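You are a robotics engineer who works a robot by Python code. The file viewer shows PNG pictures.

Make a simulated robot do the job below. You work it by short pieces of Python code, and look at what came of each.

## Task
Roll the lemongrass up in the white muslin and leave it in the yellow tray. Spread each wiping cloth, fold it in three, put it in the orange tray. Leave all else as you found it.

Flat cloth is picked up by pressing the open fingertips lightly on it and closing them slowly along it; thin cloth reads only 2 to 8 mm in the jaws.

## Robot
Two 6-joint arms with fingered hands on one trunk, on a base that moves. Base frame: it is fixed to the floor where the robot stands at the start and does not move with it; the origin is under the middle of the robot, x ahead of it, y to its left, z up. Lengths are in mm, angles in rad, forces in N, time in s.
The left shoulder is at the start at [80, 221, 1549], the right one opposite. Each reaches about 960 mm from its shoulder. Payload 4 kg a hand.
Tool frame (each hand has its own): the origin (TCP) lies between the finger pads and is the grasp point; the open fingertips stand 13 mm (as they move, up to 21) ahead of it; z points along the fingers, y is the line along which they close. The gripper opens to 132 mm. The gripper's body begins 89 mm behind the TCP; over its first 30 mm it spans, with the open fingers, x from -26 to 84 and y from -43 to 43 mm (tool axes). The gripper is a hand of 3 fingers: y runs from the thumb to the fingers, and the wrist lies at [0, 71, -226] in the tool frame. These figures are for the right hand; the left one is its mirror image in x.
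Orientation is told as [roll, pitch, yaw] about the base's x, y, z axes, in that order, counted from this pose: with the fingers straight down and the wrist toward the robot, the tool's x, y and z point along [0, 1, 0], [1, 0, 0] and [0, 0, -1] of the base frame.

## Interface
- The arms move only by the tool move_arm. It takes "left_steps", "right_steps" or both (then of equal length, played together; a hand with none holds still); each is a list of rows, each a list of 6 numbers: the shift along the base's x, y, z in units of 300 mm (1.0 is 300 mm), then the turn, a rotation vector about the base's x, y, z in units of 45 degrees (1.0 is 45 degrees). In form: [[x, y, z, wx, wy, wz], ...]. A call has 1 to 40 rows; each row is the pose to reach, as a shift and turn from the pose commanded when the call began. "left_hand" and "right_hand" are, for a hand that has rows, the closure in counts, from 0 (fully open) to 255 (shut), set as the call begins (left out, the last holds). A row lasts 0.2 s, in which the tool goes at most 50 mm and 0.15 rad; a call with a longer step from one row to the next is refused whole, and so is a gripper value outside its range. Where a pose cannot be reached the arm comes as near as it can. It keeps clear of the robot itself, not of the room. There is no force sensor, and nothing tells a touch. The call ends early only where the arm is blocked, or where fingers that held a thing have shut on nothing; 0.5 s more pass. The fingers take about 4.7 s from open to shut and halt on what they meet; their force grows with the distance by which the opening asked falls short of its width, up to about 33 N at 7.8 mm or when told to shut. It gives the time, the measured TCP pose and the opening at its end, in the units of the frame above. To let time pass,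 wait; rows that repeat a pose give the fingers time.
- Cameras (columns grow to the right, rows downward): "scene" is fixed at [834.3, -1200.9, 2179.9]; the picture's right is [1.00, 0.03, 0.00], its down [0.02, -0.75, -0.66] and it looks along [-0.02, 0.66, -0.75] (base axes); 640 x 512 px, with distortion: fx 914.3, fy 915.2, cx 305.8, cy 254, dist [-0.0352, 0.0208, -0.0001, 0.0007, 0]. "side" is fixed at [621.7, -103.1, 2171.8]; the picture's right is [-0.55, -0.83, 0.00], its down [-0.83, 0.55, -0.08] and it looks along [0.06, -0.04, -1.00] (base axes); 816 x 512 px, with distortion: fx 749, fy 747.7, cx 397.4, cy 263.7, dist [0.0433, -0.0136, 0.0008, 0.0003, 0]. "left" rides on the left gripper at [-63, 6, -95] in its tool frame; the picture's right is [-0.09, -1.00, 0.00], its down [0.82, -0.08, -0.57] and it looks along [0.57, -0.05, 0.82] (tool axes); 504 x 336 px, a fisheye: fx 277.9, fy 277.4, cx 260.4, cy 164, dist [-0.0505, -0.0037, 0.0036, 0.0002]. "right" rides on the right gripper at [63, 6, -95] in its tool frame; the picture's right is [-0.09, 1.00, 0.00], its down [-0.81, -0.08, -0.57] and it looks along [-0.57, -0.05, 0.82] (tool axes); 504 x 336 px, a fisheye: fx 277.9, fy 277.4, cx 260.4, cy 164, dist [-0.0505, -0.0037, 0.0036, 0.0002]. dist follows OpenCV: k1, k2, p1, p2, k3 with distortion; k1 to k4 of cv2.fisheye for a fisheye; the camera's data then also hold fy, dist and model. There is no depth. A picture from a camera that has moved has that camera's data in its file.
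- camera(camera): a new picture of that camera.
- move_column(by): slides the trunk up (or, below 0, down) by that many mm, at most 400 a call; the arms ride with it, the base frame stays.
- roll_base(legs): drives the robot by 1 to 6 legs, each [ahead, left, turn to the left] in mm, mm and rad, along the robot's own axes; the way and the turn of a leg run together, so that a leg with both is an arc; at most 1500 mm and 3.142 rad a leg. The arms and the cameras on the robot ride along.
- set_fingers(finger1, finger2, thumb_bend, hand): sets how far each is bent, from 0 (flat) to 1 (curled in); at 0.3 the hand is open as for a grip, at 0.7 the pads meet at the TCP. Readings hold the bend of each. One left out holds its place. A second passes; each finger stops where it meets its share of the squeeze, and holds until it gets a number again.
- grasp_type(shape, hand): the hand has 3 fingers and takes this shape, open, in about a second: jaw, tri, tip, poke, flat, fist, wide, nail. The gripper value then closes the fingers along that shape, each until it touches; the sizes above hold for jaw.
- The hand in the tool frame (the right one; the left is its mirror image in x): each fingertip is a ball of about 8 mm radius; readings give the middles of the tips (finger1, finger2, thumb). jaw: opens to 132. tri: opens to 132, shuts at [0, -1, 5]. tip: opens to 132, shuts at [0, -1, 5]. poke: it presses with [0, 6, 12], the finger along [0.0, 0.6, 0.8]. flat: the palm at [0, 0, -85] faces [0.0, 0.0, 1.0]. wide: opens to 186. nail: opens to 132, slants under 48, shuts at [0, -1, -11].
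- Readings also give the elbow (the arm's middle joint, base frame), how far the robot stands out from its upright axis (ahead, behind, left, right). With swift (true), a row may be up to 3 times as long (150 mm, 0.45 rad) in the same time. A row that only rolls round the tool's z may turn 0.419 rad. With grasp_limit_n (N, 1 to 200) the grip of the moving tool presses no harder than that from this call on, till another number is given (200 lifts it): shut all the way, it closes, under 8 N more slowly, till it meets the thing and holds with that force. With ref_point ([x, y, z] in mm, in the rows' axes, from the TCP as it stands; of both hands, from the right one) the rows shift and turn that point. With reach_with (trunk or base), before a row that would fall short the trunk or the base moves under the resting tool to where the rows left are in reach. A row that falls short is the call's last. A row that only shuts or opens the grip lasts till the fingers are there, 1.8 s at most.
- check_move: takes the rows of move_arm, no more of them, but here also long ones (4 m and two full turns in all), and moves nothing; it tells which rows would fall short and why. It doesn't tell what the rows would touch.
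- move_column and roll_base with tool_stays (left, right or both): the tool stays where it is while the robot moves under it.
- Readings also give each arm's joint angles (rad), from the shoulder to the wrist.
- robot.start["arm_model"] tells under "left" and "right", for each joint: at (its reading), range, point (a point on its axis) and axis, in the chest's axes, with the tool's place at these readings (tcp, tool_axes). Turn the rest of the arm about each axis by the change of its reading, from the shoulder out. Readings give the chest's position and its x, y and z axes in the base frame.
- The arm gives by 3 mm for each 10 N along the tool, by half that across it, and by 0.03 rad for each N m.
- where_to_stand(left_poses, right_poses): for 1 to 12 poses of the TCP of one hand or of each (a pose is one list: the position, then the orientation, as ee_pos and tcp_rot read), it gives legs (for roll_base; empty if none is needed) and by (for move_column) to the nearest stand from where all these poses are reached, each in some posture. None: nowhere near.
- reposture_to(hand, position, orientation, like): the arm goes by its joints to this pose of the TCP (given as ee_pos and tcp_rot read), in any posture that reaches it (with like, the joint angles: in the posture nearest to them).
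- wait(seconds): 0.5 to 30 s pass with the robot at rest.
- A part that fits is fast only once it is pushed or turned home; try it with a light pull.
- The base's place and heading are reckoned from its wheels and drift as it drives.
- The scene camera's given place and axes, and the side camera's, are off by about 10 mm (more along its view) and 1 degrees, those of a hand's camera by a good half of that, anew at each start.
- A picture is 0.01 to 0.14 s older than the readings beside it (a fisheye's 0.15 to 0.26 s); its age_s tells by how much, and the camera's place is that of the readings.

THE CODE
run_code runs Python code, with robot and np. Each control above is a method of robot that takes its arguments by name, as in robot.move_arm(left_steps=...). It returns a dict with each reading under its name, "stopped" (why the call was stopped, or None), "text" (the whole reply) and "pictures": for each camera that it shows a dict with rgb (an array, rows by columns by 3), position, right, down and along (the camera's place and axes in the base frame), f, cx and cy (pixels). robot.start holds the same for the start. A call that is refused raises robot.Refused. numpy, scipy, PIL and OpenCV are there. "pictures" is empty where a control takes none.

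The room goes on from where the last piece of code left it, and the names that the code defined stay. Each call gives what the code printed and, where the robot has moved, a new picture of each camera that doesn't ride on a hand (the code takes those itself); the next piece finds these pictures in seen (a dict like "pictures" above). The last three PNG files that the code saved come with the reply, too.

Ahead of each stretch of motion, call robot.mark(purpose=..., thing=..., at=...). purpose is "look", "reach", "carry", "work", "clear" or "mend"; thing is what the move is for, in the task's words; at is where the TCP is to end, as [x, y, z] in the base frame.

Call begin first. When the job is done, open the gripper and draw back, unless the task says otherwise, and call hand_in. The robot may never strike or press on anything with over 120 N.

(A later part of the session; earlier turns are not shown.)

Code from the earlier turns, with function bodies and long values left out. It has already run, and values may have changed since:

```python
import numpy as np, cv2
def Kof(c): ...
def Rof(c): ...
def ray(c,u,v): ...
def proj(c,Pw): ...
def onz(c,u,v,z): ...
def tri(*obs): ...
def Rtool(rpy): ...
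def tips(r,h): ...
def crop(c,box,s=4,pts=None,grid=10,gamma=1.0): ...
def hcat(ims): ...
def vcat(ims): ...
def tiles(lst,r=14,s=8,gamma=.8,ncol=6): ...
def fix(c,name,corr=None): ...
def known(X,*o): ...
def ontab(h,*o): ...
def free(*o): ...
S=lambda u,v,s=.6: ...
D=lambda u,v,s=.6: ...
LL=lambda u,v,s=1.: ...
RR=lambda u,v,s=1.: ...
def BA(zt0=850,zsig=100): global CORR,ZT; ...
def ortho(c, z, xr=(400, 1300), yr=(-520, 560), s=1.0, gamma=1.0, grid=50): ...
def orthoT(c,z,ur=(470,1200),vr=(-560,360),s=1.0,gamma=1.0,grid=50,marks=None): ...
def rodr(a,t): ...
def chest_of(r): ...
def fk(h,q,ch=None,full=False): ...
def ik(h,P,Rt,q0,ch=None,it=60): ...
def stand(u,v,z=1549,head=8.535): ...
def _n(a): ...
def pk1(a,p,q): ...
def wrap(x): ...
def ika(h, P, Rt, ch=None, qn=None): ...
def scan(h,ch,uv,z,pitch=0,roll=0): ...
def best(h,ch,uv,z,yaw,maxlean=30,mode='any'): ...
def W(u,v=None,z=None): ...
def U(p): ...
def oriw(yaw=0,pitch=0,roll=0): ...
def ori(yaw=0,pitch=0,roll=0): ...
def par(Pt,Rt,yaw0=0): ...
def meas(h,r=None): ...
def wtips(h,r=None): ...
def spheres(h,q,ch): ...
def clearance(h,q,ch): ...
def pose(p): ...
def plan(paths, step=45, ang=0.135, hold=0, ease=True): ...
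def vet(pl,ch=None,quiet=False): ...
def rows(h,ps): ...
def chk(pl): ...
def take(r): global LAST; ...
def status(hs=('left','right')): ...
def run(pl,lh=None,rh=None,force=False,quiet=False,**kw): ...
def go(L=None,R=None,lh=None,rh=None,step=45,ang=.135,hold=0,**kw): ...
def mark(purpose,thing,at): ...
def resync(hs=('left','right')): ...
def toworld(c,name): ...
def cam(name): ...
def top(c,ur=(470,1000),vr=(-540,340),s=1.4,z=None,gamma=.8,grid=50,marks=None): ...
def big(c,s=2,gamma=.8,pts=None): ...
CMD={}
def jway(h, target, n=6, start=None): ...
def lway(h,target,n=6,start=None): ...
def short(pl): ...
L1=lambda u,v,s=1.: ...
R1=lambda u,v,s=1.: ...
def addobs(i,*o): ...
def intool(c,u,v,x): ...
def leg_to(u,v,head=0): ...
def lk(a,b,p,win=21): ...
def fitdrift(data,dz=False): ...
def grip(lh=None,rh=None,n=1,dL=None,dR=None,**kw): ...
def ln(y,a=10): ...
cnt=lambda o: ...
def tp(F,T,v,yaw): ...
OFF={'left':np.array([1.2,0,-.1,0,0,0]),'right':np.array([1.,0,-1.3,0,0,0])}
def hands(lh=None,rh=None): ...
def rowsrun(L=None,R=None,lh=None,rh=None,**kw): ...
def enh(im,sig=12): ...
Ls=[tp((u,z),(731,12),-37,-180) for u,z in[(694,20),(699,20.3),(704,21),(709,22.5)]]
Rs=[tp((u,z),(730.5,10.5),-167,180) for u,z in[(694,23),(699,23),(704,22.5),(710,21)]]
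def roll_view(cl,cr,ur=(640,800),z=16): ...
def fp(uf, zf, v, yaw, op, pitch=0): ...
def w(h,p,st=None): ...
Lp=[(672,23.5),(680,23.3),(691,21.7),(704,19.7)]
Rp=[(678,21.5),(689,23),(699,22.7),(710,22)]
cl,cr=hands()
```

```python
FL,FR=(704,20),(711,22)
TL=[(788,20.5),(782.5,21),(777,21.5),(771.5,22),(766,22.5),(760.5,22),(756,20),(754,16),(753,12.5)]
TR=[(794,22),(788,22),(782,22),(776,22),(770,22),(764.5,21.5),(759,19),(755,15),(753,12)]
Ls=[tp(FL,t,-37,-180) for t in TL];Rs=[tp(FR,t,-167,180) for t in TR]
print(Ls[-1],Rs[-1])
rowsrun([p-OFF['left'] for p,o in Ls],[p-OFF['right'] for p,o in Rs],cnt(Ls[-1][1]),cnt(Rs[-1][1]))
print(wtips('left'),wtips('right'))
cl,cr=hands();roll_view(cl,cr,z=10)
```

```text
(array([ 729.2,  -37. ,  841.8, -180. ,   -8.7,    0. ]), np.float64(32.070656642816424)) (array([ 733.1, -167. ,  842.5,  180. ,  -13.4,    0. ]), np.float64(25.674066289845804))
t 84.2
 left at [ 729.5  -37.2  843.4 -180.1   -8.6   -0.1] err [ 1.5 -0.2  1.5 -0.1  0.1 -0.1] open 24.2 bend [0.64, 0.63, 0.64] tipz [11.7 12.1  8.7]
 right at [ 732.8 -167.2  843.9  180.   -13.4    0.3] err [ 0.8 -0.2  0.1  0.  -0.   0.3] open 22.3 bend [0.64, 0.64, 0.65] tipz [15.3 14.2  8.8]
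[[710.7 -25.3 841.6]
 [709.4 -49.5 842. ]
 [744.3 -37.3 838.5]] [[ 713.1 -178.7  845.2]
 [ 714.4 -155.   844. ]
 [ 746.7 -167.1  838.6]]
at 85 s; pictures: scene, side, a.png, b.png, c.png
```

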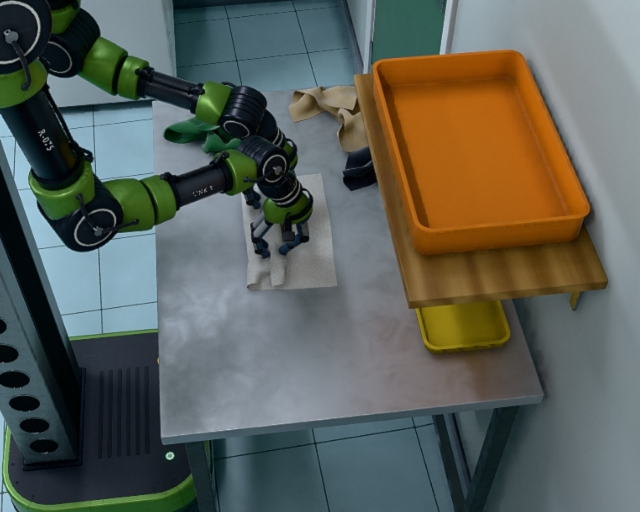

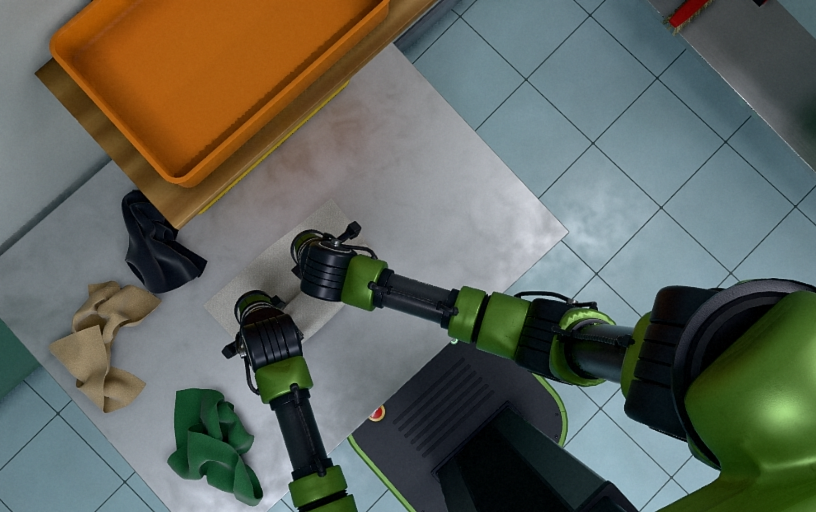

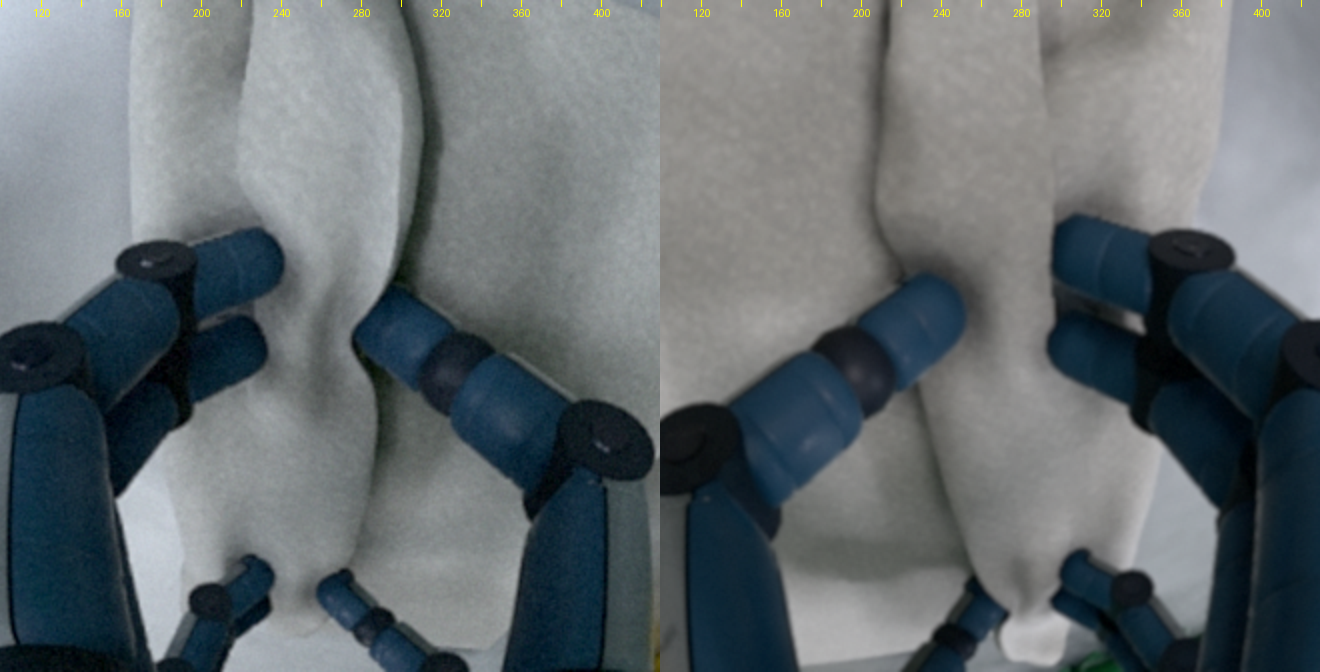

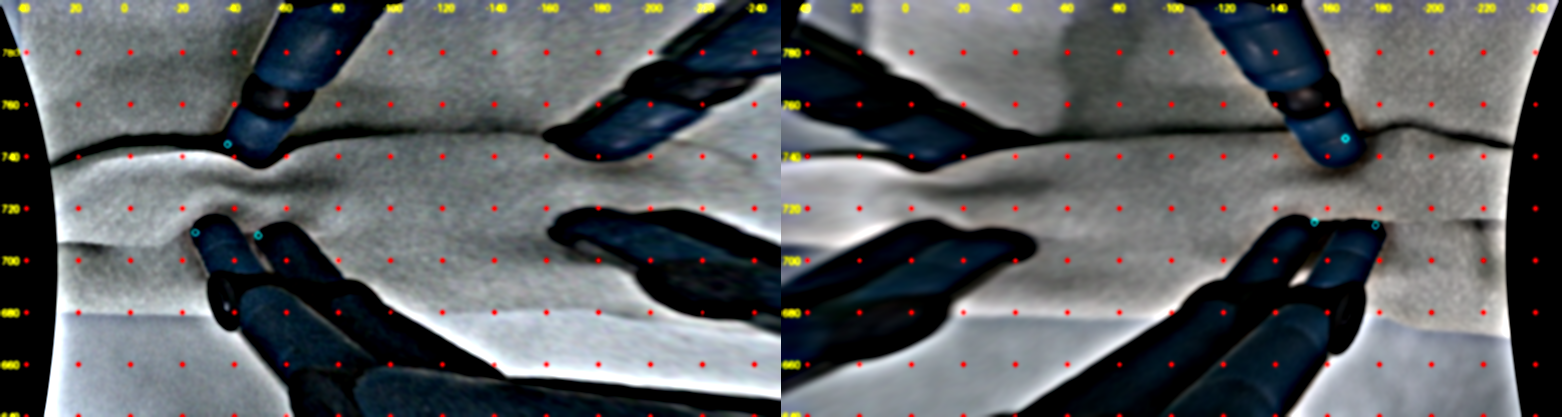

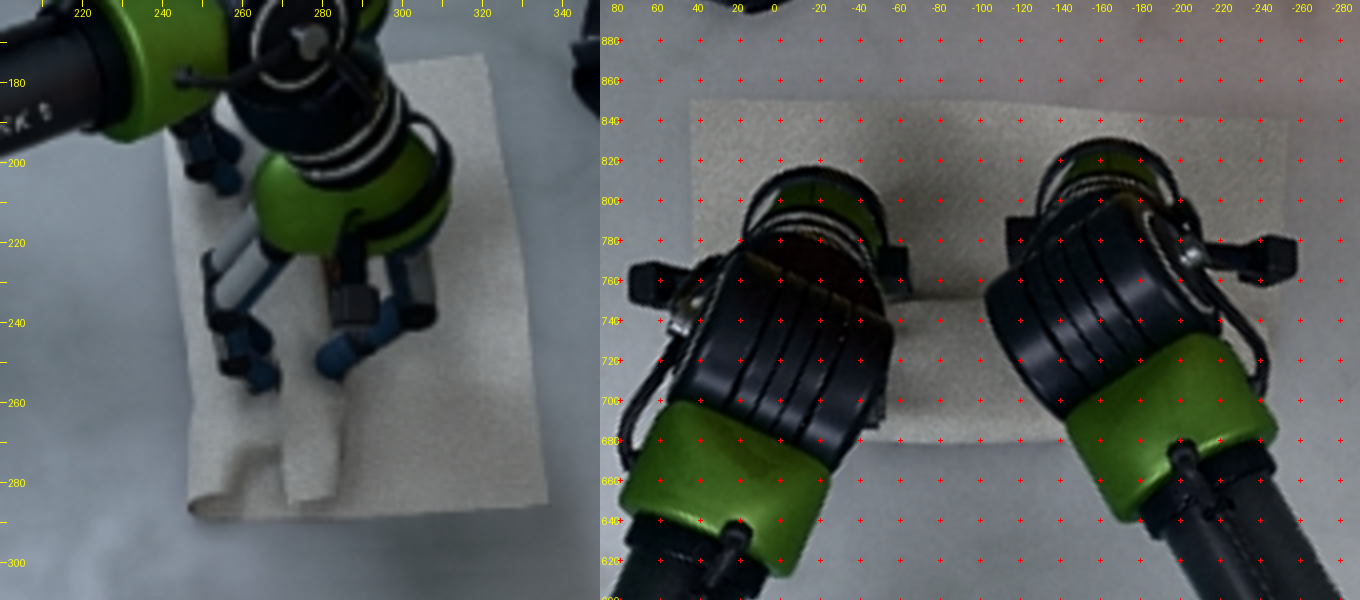

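```python
mark('work','white muslin',fp(686,30,-167,180,67))
go(L=[(734,-37,856,-180,-6,0,8),w('left',fp(685,32,-37,-180,67),2.5)],R=[(738,-167,857,180,-9,0),w('right',fp(691,31,-167,180,67))],lh=cnt(67),rh=cnt(67),ang=.06,force=True)
Lp=[(685,23.7),(693,23.8),(704,22),(717,20),(715,31),(690,33)];Rp=[(691,22),(702,23.5),(712,23),(723,22.3),(720,32),(689,33)]
go(L=[w('left',fp(u,z,-37,-180,67),s) for (u,z),s in zip(Lp,[6,6,6,6,8,14])],R=[w('right',fp(u,z,-167,180,67)) for u,z in Rp],force=True)
cl,cr=hands();roll_view(cl,cr,(660,820),z=10)
```

```text
left: 7 rows, limit margin(row,joint) (np.float64(0.356), 0, 6), reach 148, dq 0.03, clear 95 palm/table, q [-0.43, -0.2, 0.0, 1.61, -0.39, -0.8, -2.53]
right: 7 rows, limit margin(row,joint) (np.float64(0.486), 0, 6), reach 122, dq 0.05, clear 95 palm/table, q [-0.6, -0.1, 0.0, 1.51, -0.49, -0.87, -2.33]
arm-arm -7
t 87.3 chest [ 311.2 -134.5 1549.6]
 left at [ 726.8  -37.1  857.5 -180.    -0.2    0.1] err [ 0.8 -0.1 -0.2  0.  -0.2  0.1] open 66.2 bend [0.5, 0.5, 0.5] tipz [22.2 21.8 23.8]
 right at [ 732.7 -166.8  856.7  180.    -0.3   -0.1] err [ 0.4  0.2 -1.2  0.  -0.3 -0.1] open 66.7 bend [0.5, 0.5, 0.5] tipz [22.6 22.2 22.8]
left: 12 rows, limit margin(row,joint) (np.float64(0.43), 8, 6), reach 142, dq 0.03, clear 94 palm/table, q [-0.42, -0.19, 0.0, 1.6, -0.38, -0.8, -2.54]
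right: 12 rows, limit margin(row,joint) (np.float64(0.623), 8, 6), reach 124, dq 0.03, clear 97 palm/table, q [-0.6, -0.1, 0.0, 1.53, -0.49, -0.88, -2.33]
arm-arm -5
t 90.4 chest [ 311.4 -134.5 1549.6]
 left at [ 732.1  -36.5  859.1 -180.    -0.2    0.1] err [ 1.   0.5  0.4  0.  -0.2  0.1] open 66.7 bend [0.5, 0.5, 0.5] tipz [23.8 23.3 25.4]
 right at [ 730.9 -167.6  859.2  180.    -0.3   -0.1] err [ 0.6 -0.6 -0.7  0.  -0.3 -0.1] open 66.7 bend [0.5, 0.5, 0.5] tipz [25.1 24.7 25.3]
at 91 s; pictures: scene, side, a.png, b.png, c.png
```

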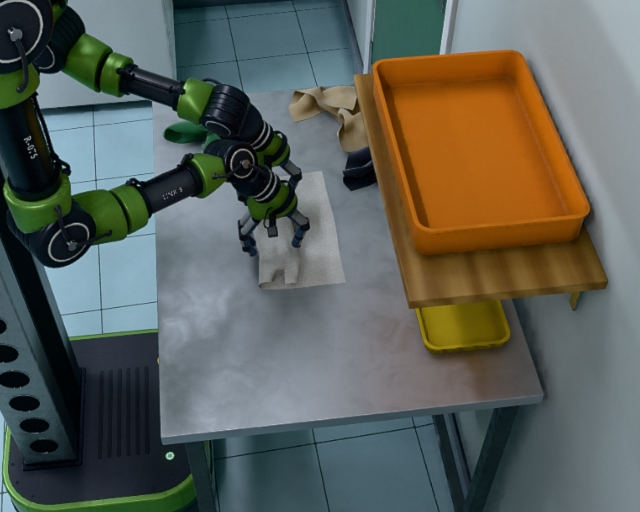

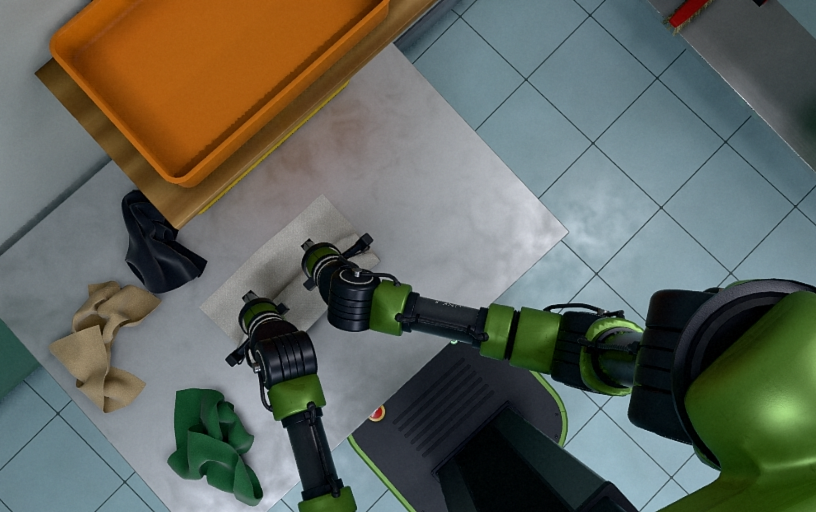

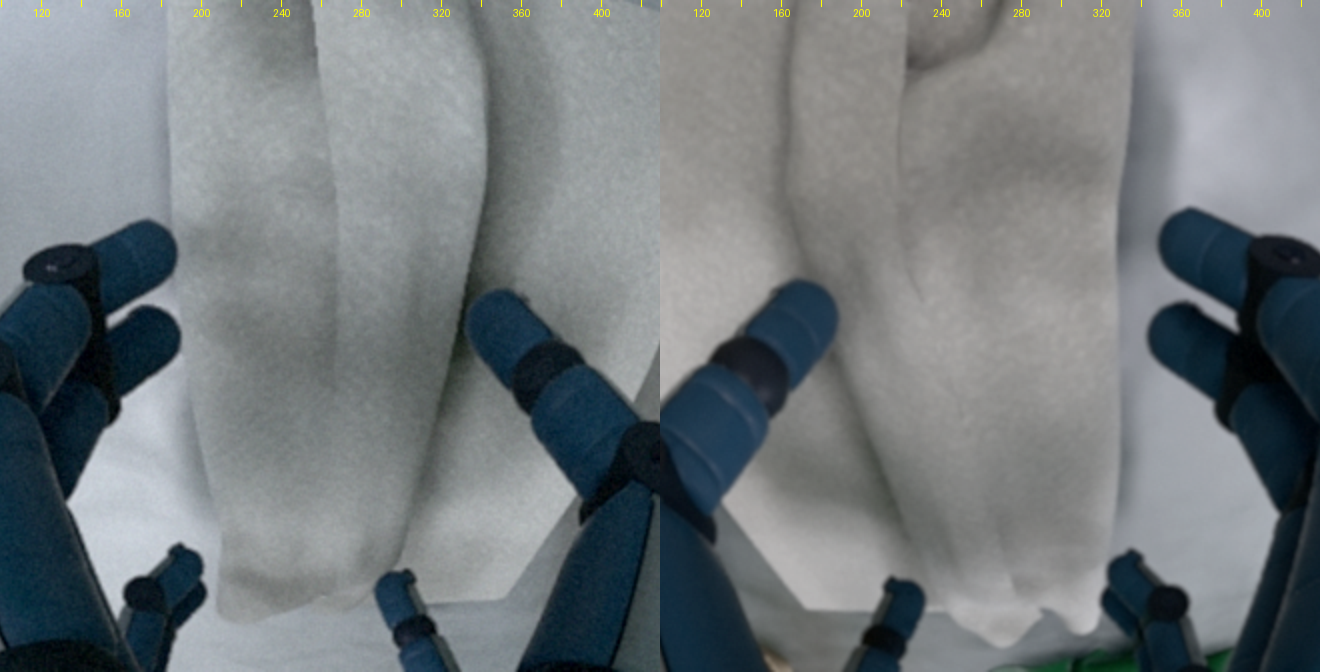

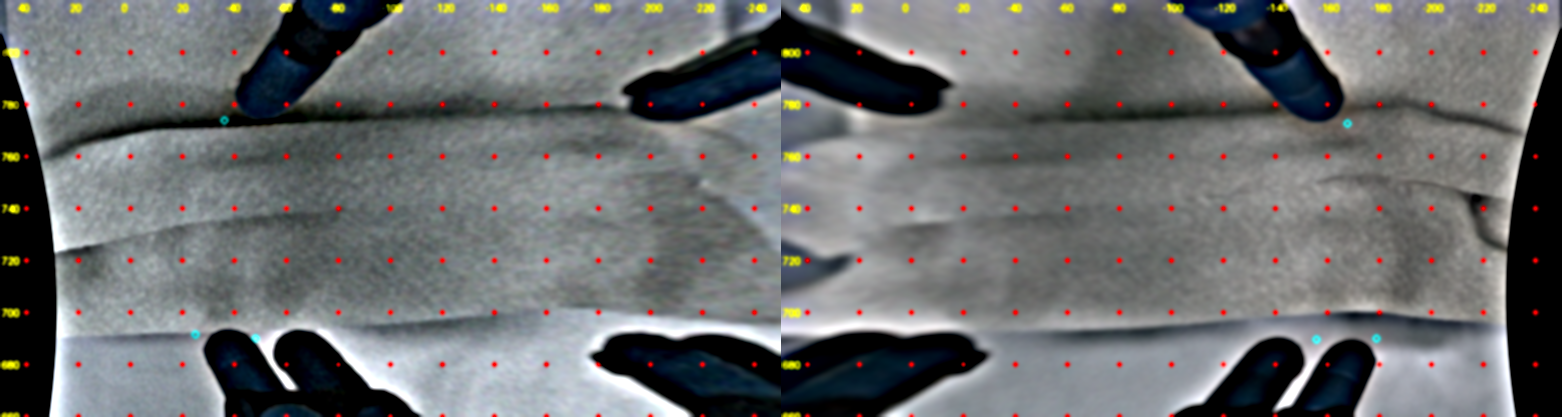

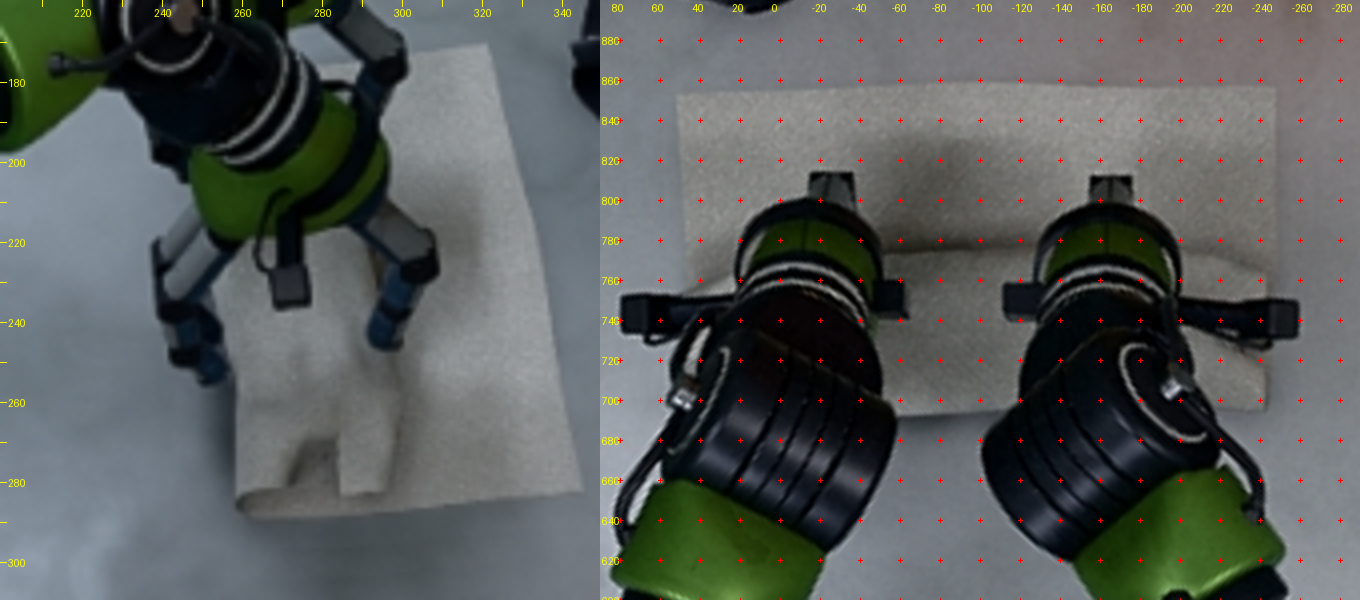

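```python
pL=tp((682,10),(766,12.5),-37,-180)[0];pR=tp((689,10),(773,12),-167,180)[0]
go(L=[w('left',fp(683,28,-37,-180,67),8),w('left',pL,7)],R=[w('right',fp(689,28,-167,180,67)),w('right',pR)],force=True)
print(wtips('left'),wtips('right'))
cl,cr=cam('left'),cam('right');hcat([big(cl,2).crop((200,0,860,672)),big(cr,2).crop((200,0,860,672))]).save('d.png')
grip(lh=cnt(22),rh=cnt(22),n=8,dL=[-4,0,0],dR=[-4,0,0],grasp_limit_n=14)
print(wtips('left'),wtips('right'))
cl,cr=hands()
hcat([crop(cam('scene'),(200,160,350,310),4,gamma=1.1),top(cam('side'),(600,900),(-290,90),2,z=ZT+5,grid=20,gamma=1.1)]).save('c.png')
```

```text
left: 4 rows, limit margin(row,joint) (np.float64(0.483), 0, 6), reach 153, dq 0.03, clear 85 palm/table, q [-0.45, -0.2, 0.0, 1.54, -0.45, -0.72, -2.45]
right: 4 rows, limit margin(row,joint) (np.float64(0.679), 0, 6), reach 133, dq 0.03, clear 86 palm/table, q [-0.61, -0.1, 0.0, 1.45, -0.55, -0.81, -2.25]
arm-arm -3
t 92.1 chest [ 311.3 -134.6 1549.6]
 left at [ 723.3  -37.1  836.9 -180.     1.6   -0.1] err [ 0.6 -0.1 -0.   0.  -0.1 -0.1] open 66.7 bend [0.5, 0.5, 0.5] tipz [ 0.3 -0.1  4.5]
 right at [ 730.8 -167.   836.9  180.     1.2    0.1] err [ 1.  -0.  -1.   0.  -0.2  0.1] open 66.7 bend [0.5, 0.5, 0.5] tipz [1.6 1.4 3.7]
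[[682.9 -25.7 830.1]
 [681.4 -48.9 829.7]
 [765.2 -36.9 834.4]] [[ 689.8 -178.2  831.5]
 [ 689.6 -155.2  831.3]
 [ 774.4 -166.9  833.6]]
t 95.0
 left at [ 719.7  -37.   840.3 -180.     1.8   -0.1] err [ 1.1  0.   3.4  0.   0.1 -0.1] open 31.3 bend [0.61, 0.63, 0.61] tipz [4.5 6.1 7.2]
 right at [ 726.7 -166.7  839.8  180.     1.4    0.1] err [0.9 0.3 1.9 0.  0.  0.1] open 26.0 bend [0.65, 0.64, 0.63] tipz [5.3 5.8 8.9]
[[695.6 -24.3 834.3]
 [699.7 -49.2 836. ]
 [741.7 -37.3 837.1]] [[ 709.8 -179.   835.2]
 [ 707.8 -155.2  835.7]
 [ 743.1 -166.8  838.8]]
at 96 s; pictures: scene, side, d.png, a.png, c.png
```

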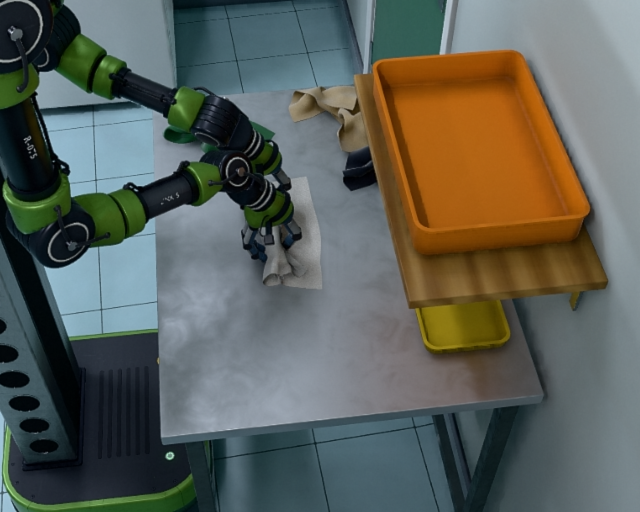

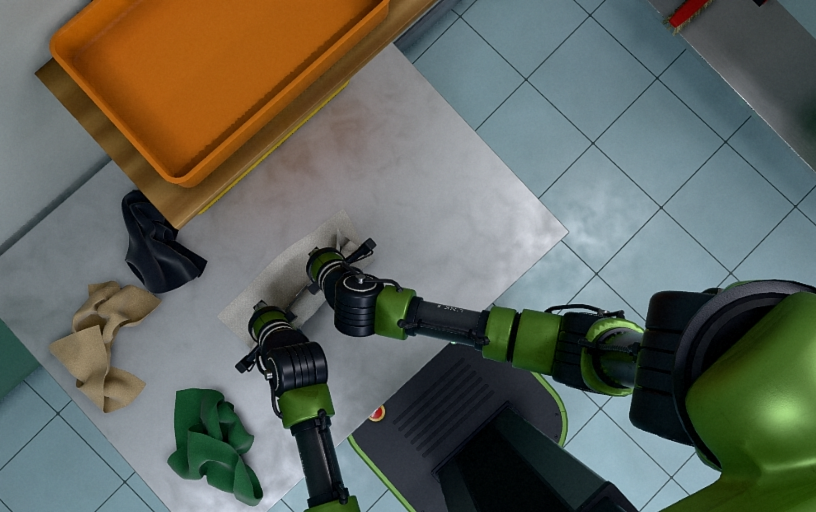

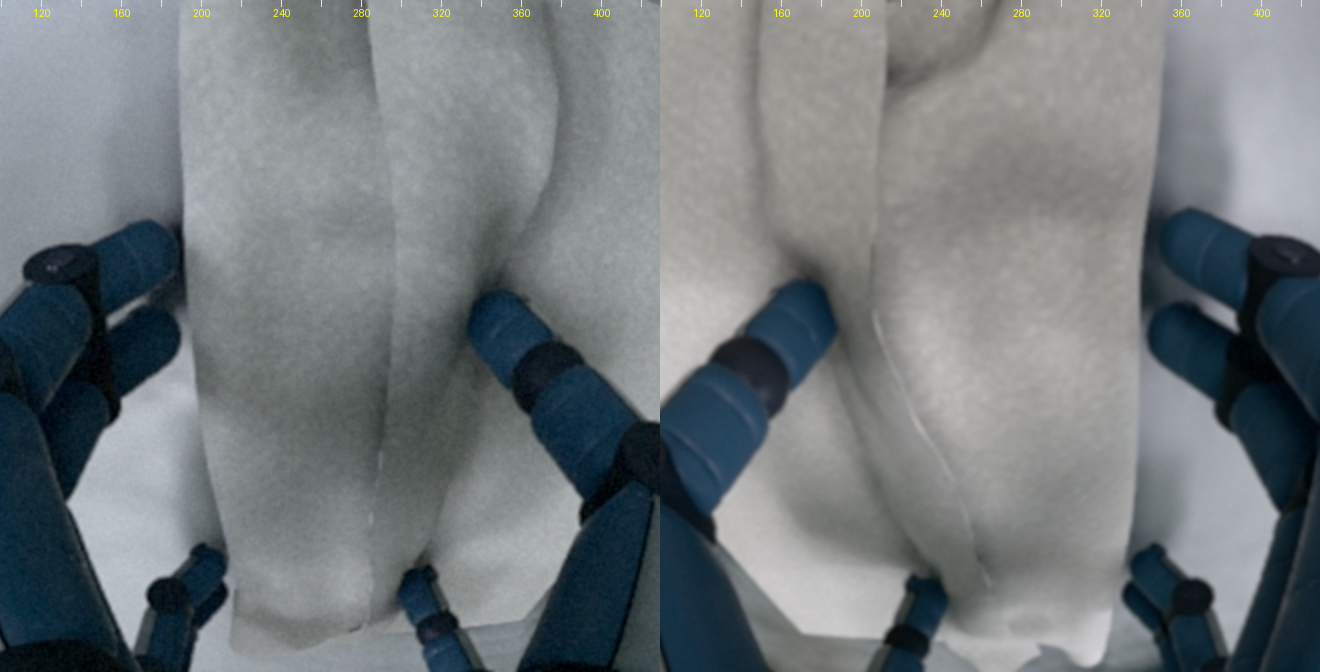

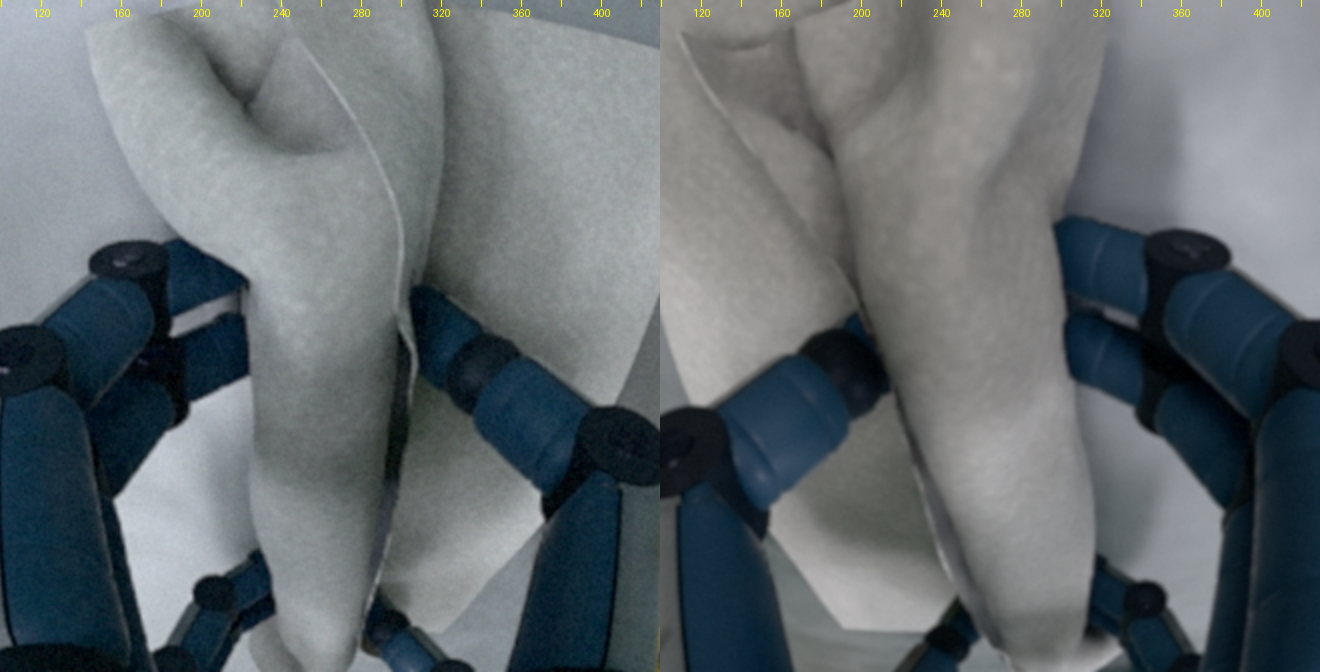

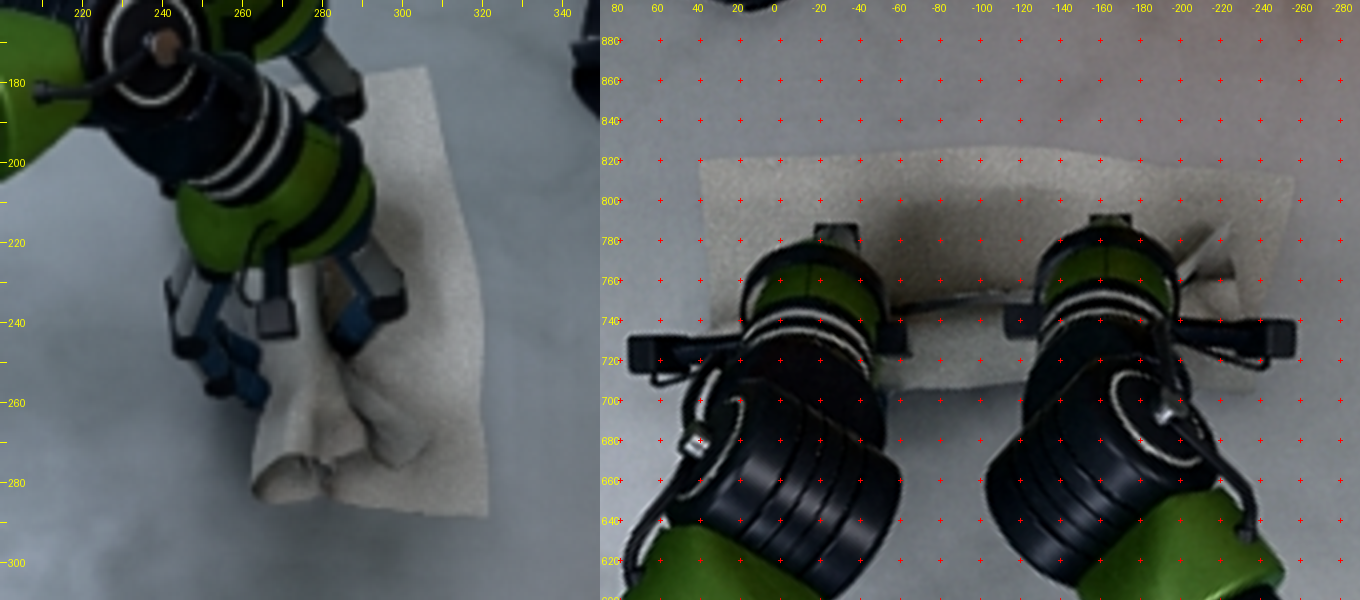

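```python
def sh(h,du=0,dv=0,dz=0,dy=0,dp=0,dr=0,st=None):
    p=tuple(CMD[h]+[du,dv,dz,dy,dp,dr]);return p if st is None else p+(st,)
def views(ur=(600,900),z=5):
    hcat([crop(cam('scene'),(190,160,350,310),4,gamma=1.1),top(cam('side'),ur,(-290,90),2,z=ZT+z,grid=20,gamma=1.1)]).save('c.png')
go(L=[sh('left',-4,0,12,st=5),sh('left',-35,0,22,st=8)],R=[sh('right',-6,0,12),sh('right',-40,0,22)],force=True)
cl,cr=hands();views()
```

```text
left: 8 rows, limit margin(row,joint) (np.float64(0.549), 2, 6), reach 158, dq 0.02, clear 89 palm/table, q [-0.51, -0.31, 0.0, 1.69, -0.48, -0.79, -2.39]
right: 8 rows, limit margin(row,joint) (np.float64(0.741), 2, 6), reach 138, dq 0.03, clear 90 palm/table, q [-0.7, -0.2, 0.0, 1.61, -0.57, -0.9, -2.2]
arm-arm -1
t 100.3 chest [ 310.7 -134.5 1549.6]
 left at [ 684.4  -36.7  859.1 -180.     1.6   -0.1] err [ 0.7  0.3  0.2  0.  -0.1 -0.1] open 17.7 bend [0.64, 0.65, 0.65] tipz [23.8 24.2 25.6]
 right at [ 686.1 -167.3  859.4  180.     1.3    0. ] err [ 0.2 -0.3 -0.5  0.  -0.   0. ] open 21.4 bend [0.63, 0.63, 0.63] tipz [24.7 23.5 25.9]
at 101 s; pictures: scene, side, a.png, c.png
```

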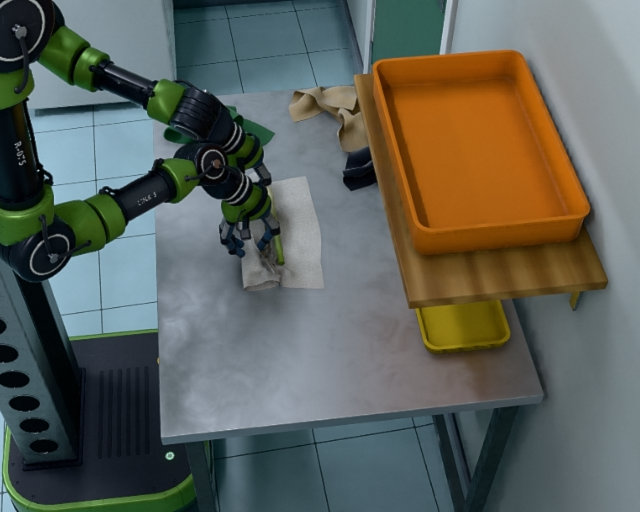

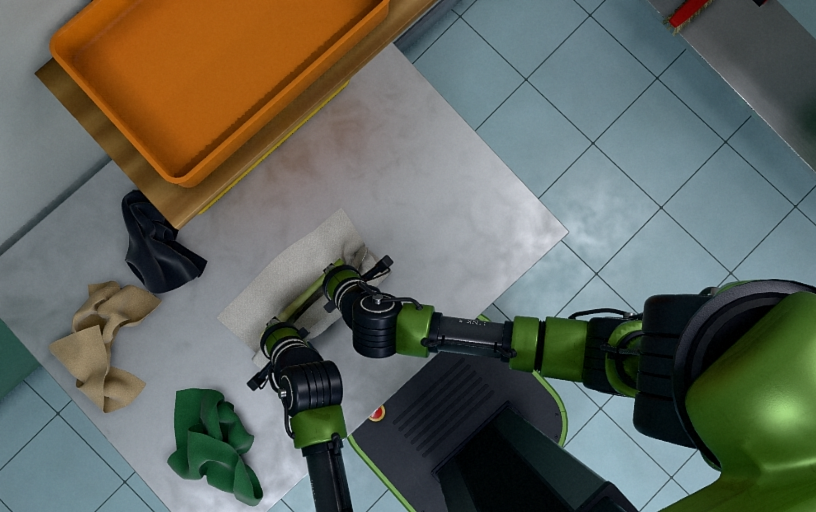

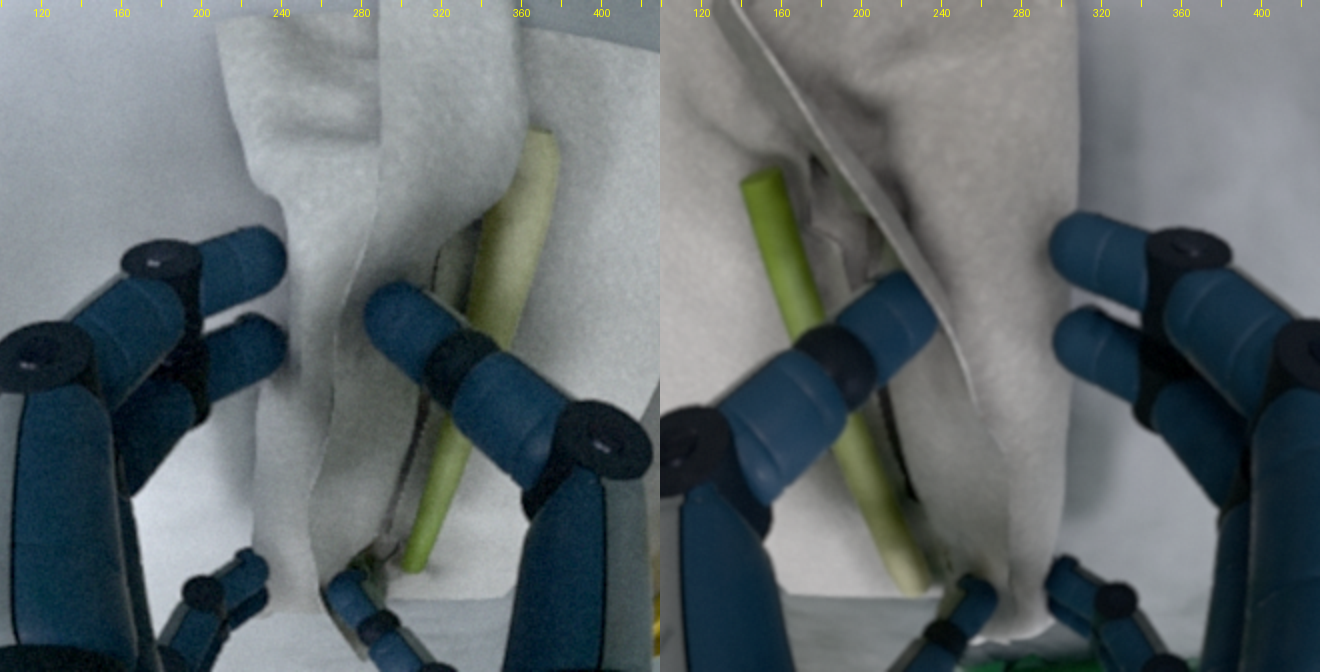

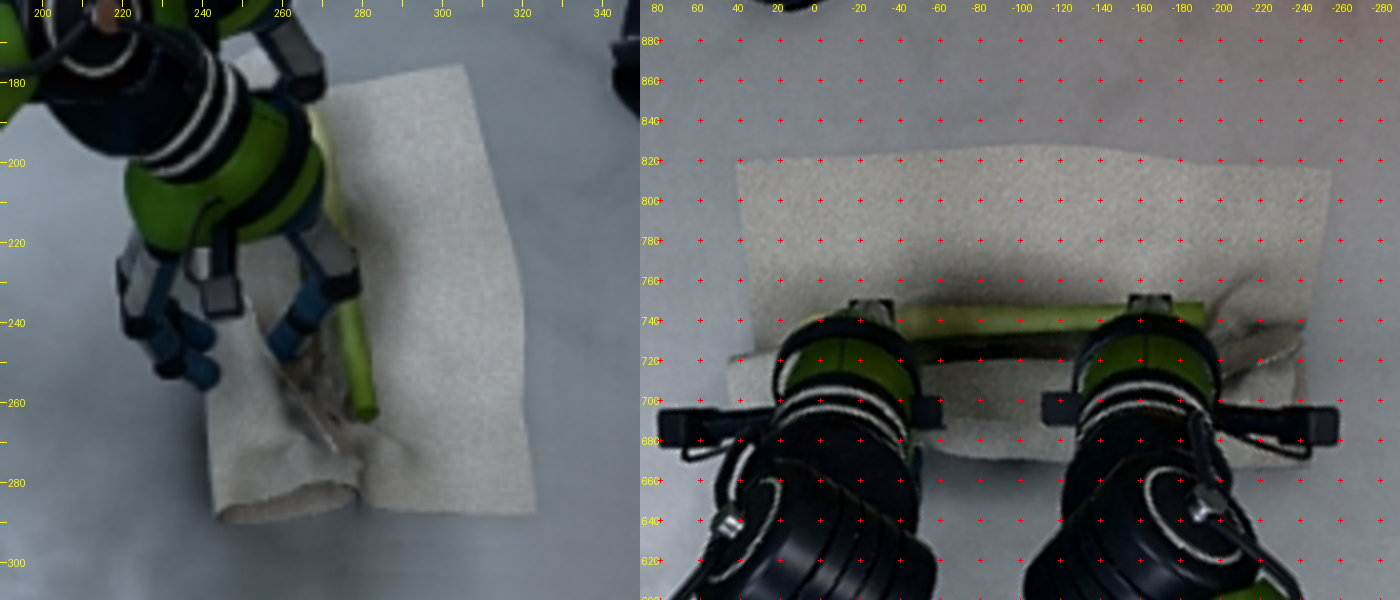

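```python
mark('mend','white muslin',(690,-200,900))
go(L=[sh('left',3,2,15,st=6),(700,0,905,-180,0,0,15)],R=[sh('right',3,-2,15),(700,-205,905,180,0,0)],lh=cnt(45),rh=cnt(45),force=True)
cl,cr=cam('left'),cam('right');big(cl,2,gamma=1).save('a.png');big(cr,2,gamma=1).save('b.png');views()
```

```text
left: 6 rows, limit margin(row,joint) (np.float64(0.312), 5, 6), reach 194, dq 0.08, clear 113 palm/table, q [-0.34, -0.32, 0.0, 1.85, -0.28, -0.88, -2.69]
right: 6 rows, limit margin(row,joint) (np.float64(0.549), 5, 6), reach 175, dq 0.07, clear 114 palm/table, q [-0.55, -0.25, 0.0, 1.79, -0.42, -0.97, -2.45]
arm-arm 1
t 102.5 chest [ 311.  -134.5 1549.6]
 left at [ 700.8    0.   904.8 -180.    -0.1   -0.1] err [ 0.8  0.  -0.2  0.  -0.1 -0.1] open 45.1 bend [0.56, 0.57, 0.56] tipz [71. 70. 71.]
 right at [ 700.8 -205.6  904.4  180.     0.1   -0.1] err [ 0.8 -0.6 -0.6  0.   0.1 -0.1] open 44.2 bend [0.56, 0.57, 0.56] tipz [68.8 69.3 71.4]
at 103 s; pictures: scene, side, a.png, b.png, c.png
```

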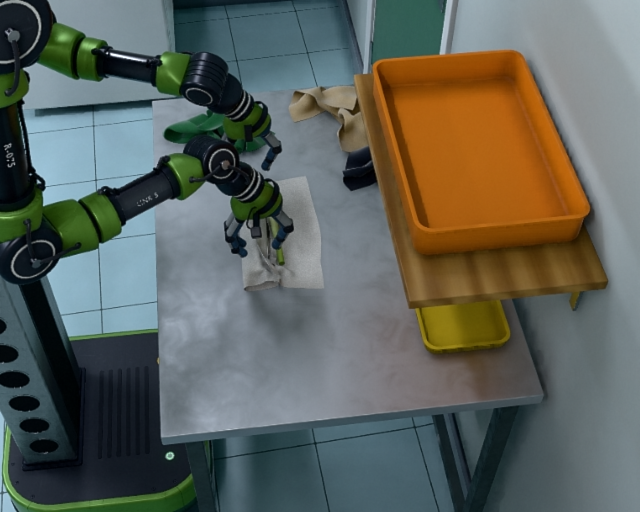

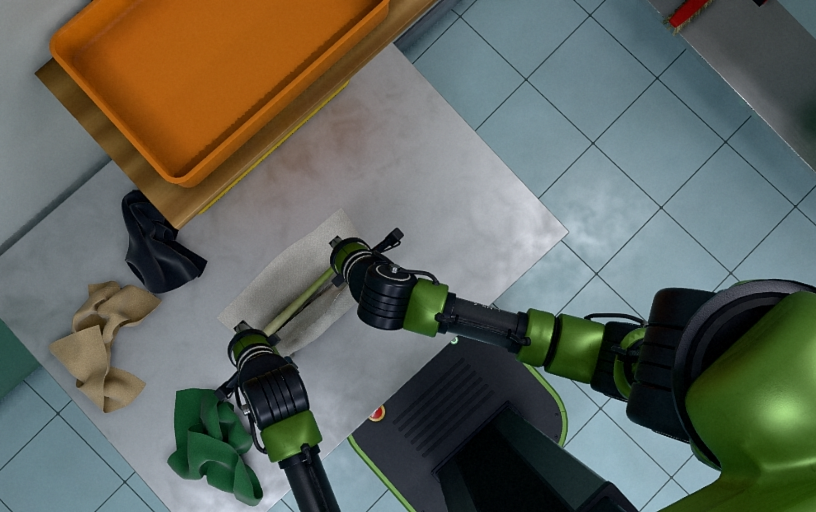

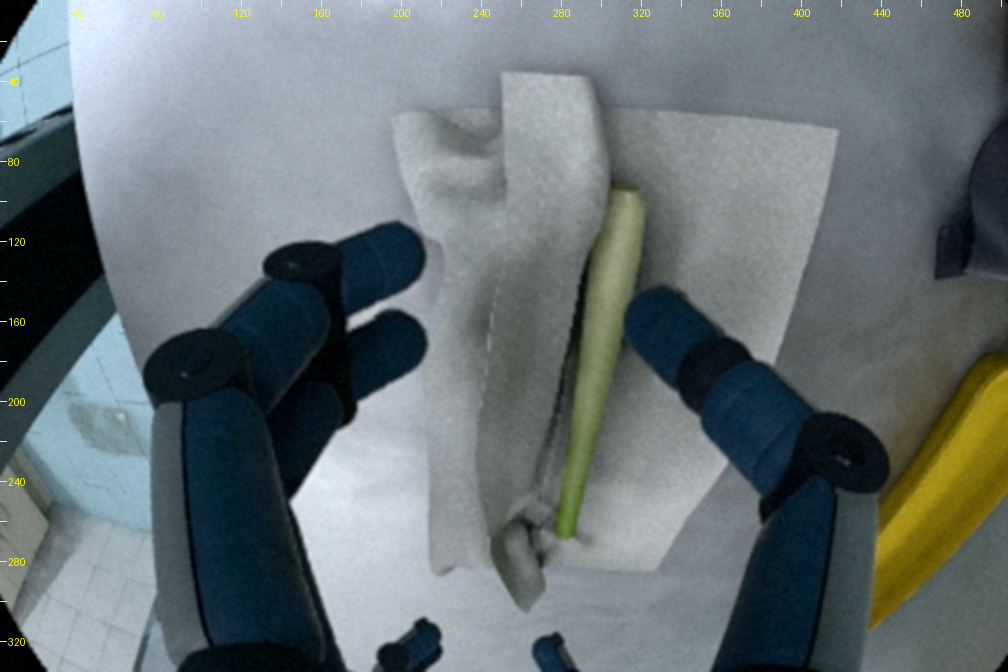

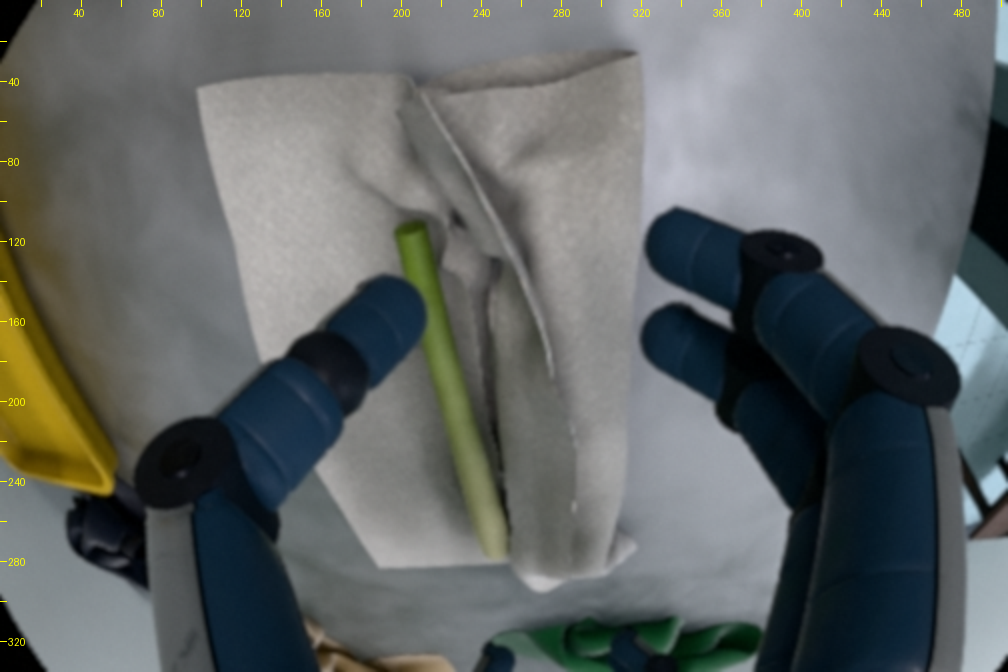

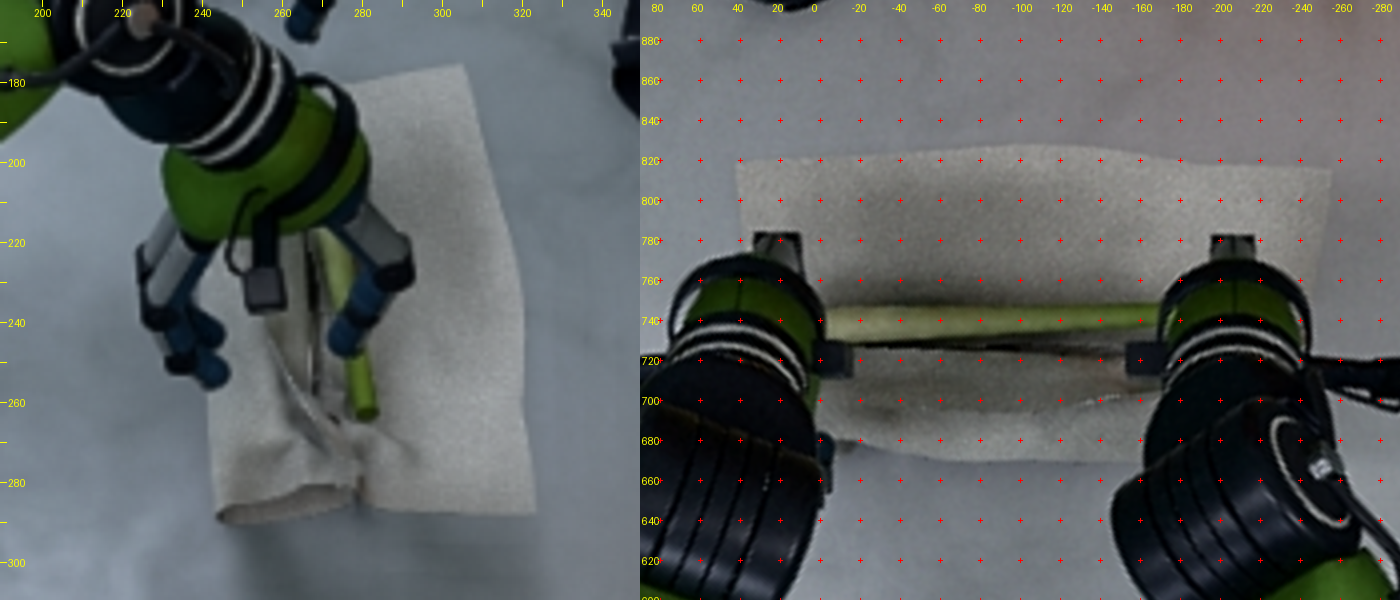

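```python
cs,cd=cam('scene'),cam('side')
hcat([enh(crop(cs,(230,200,310,300),7,gamma=1)),enh(crop(cr,(170,20,330,300),3,gamma=1)),enh(crop(cl,(190,20,340,320),3,gamma=1))]).save('a.png')
hcat([top(cl,(640,840),(-270,70),2.2,z=ZT+15,grid=20,gamma=1),top(cr,(640,840),(-270,70),2.2,z=ZT+15,grid=20,gamma=1)]).save('b.png')
print('corner R',tri((cs,271.7,271.5),(cr,207,38.5),(cl,263.5,305)))
print('B thin',tri((cs,281,262.5),(cr,205,113),(cl,281.5,267)))
print('B thick',tri((cr,248,277),(cl,313,94)))
```

```text
corner R (array([ 724.6, -244.6,  861.5]), [7.1, 6.5, 4.3])
B thin (array([ 742.5, -195.2,  831.5]), [1.6, 1.7, 0.7])
B thick (array([736.9,   5.3, 829.7]), [0.6, 0.6])
at 103 s; pictures: a.png, b.png
```

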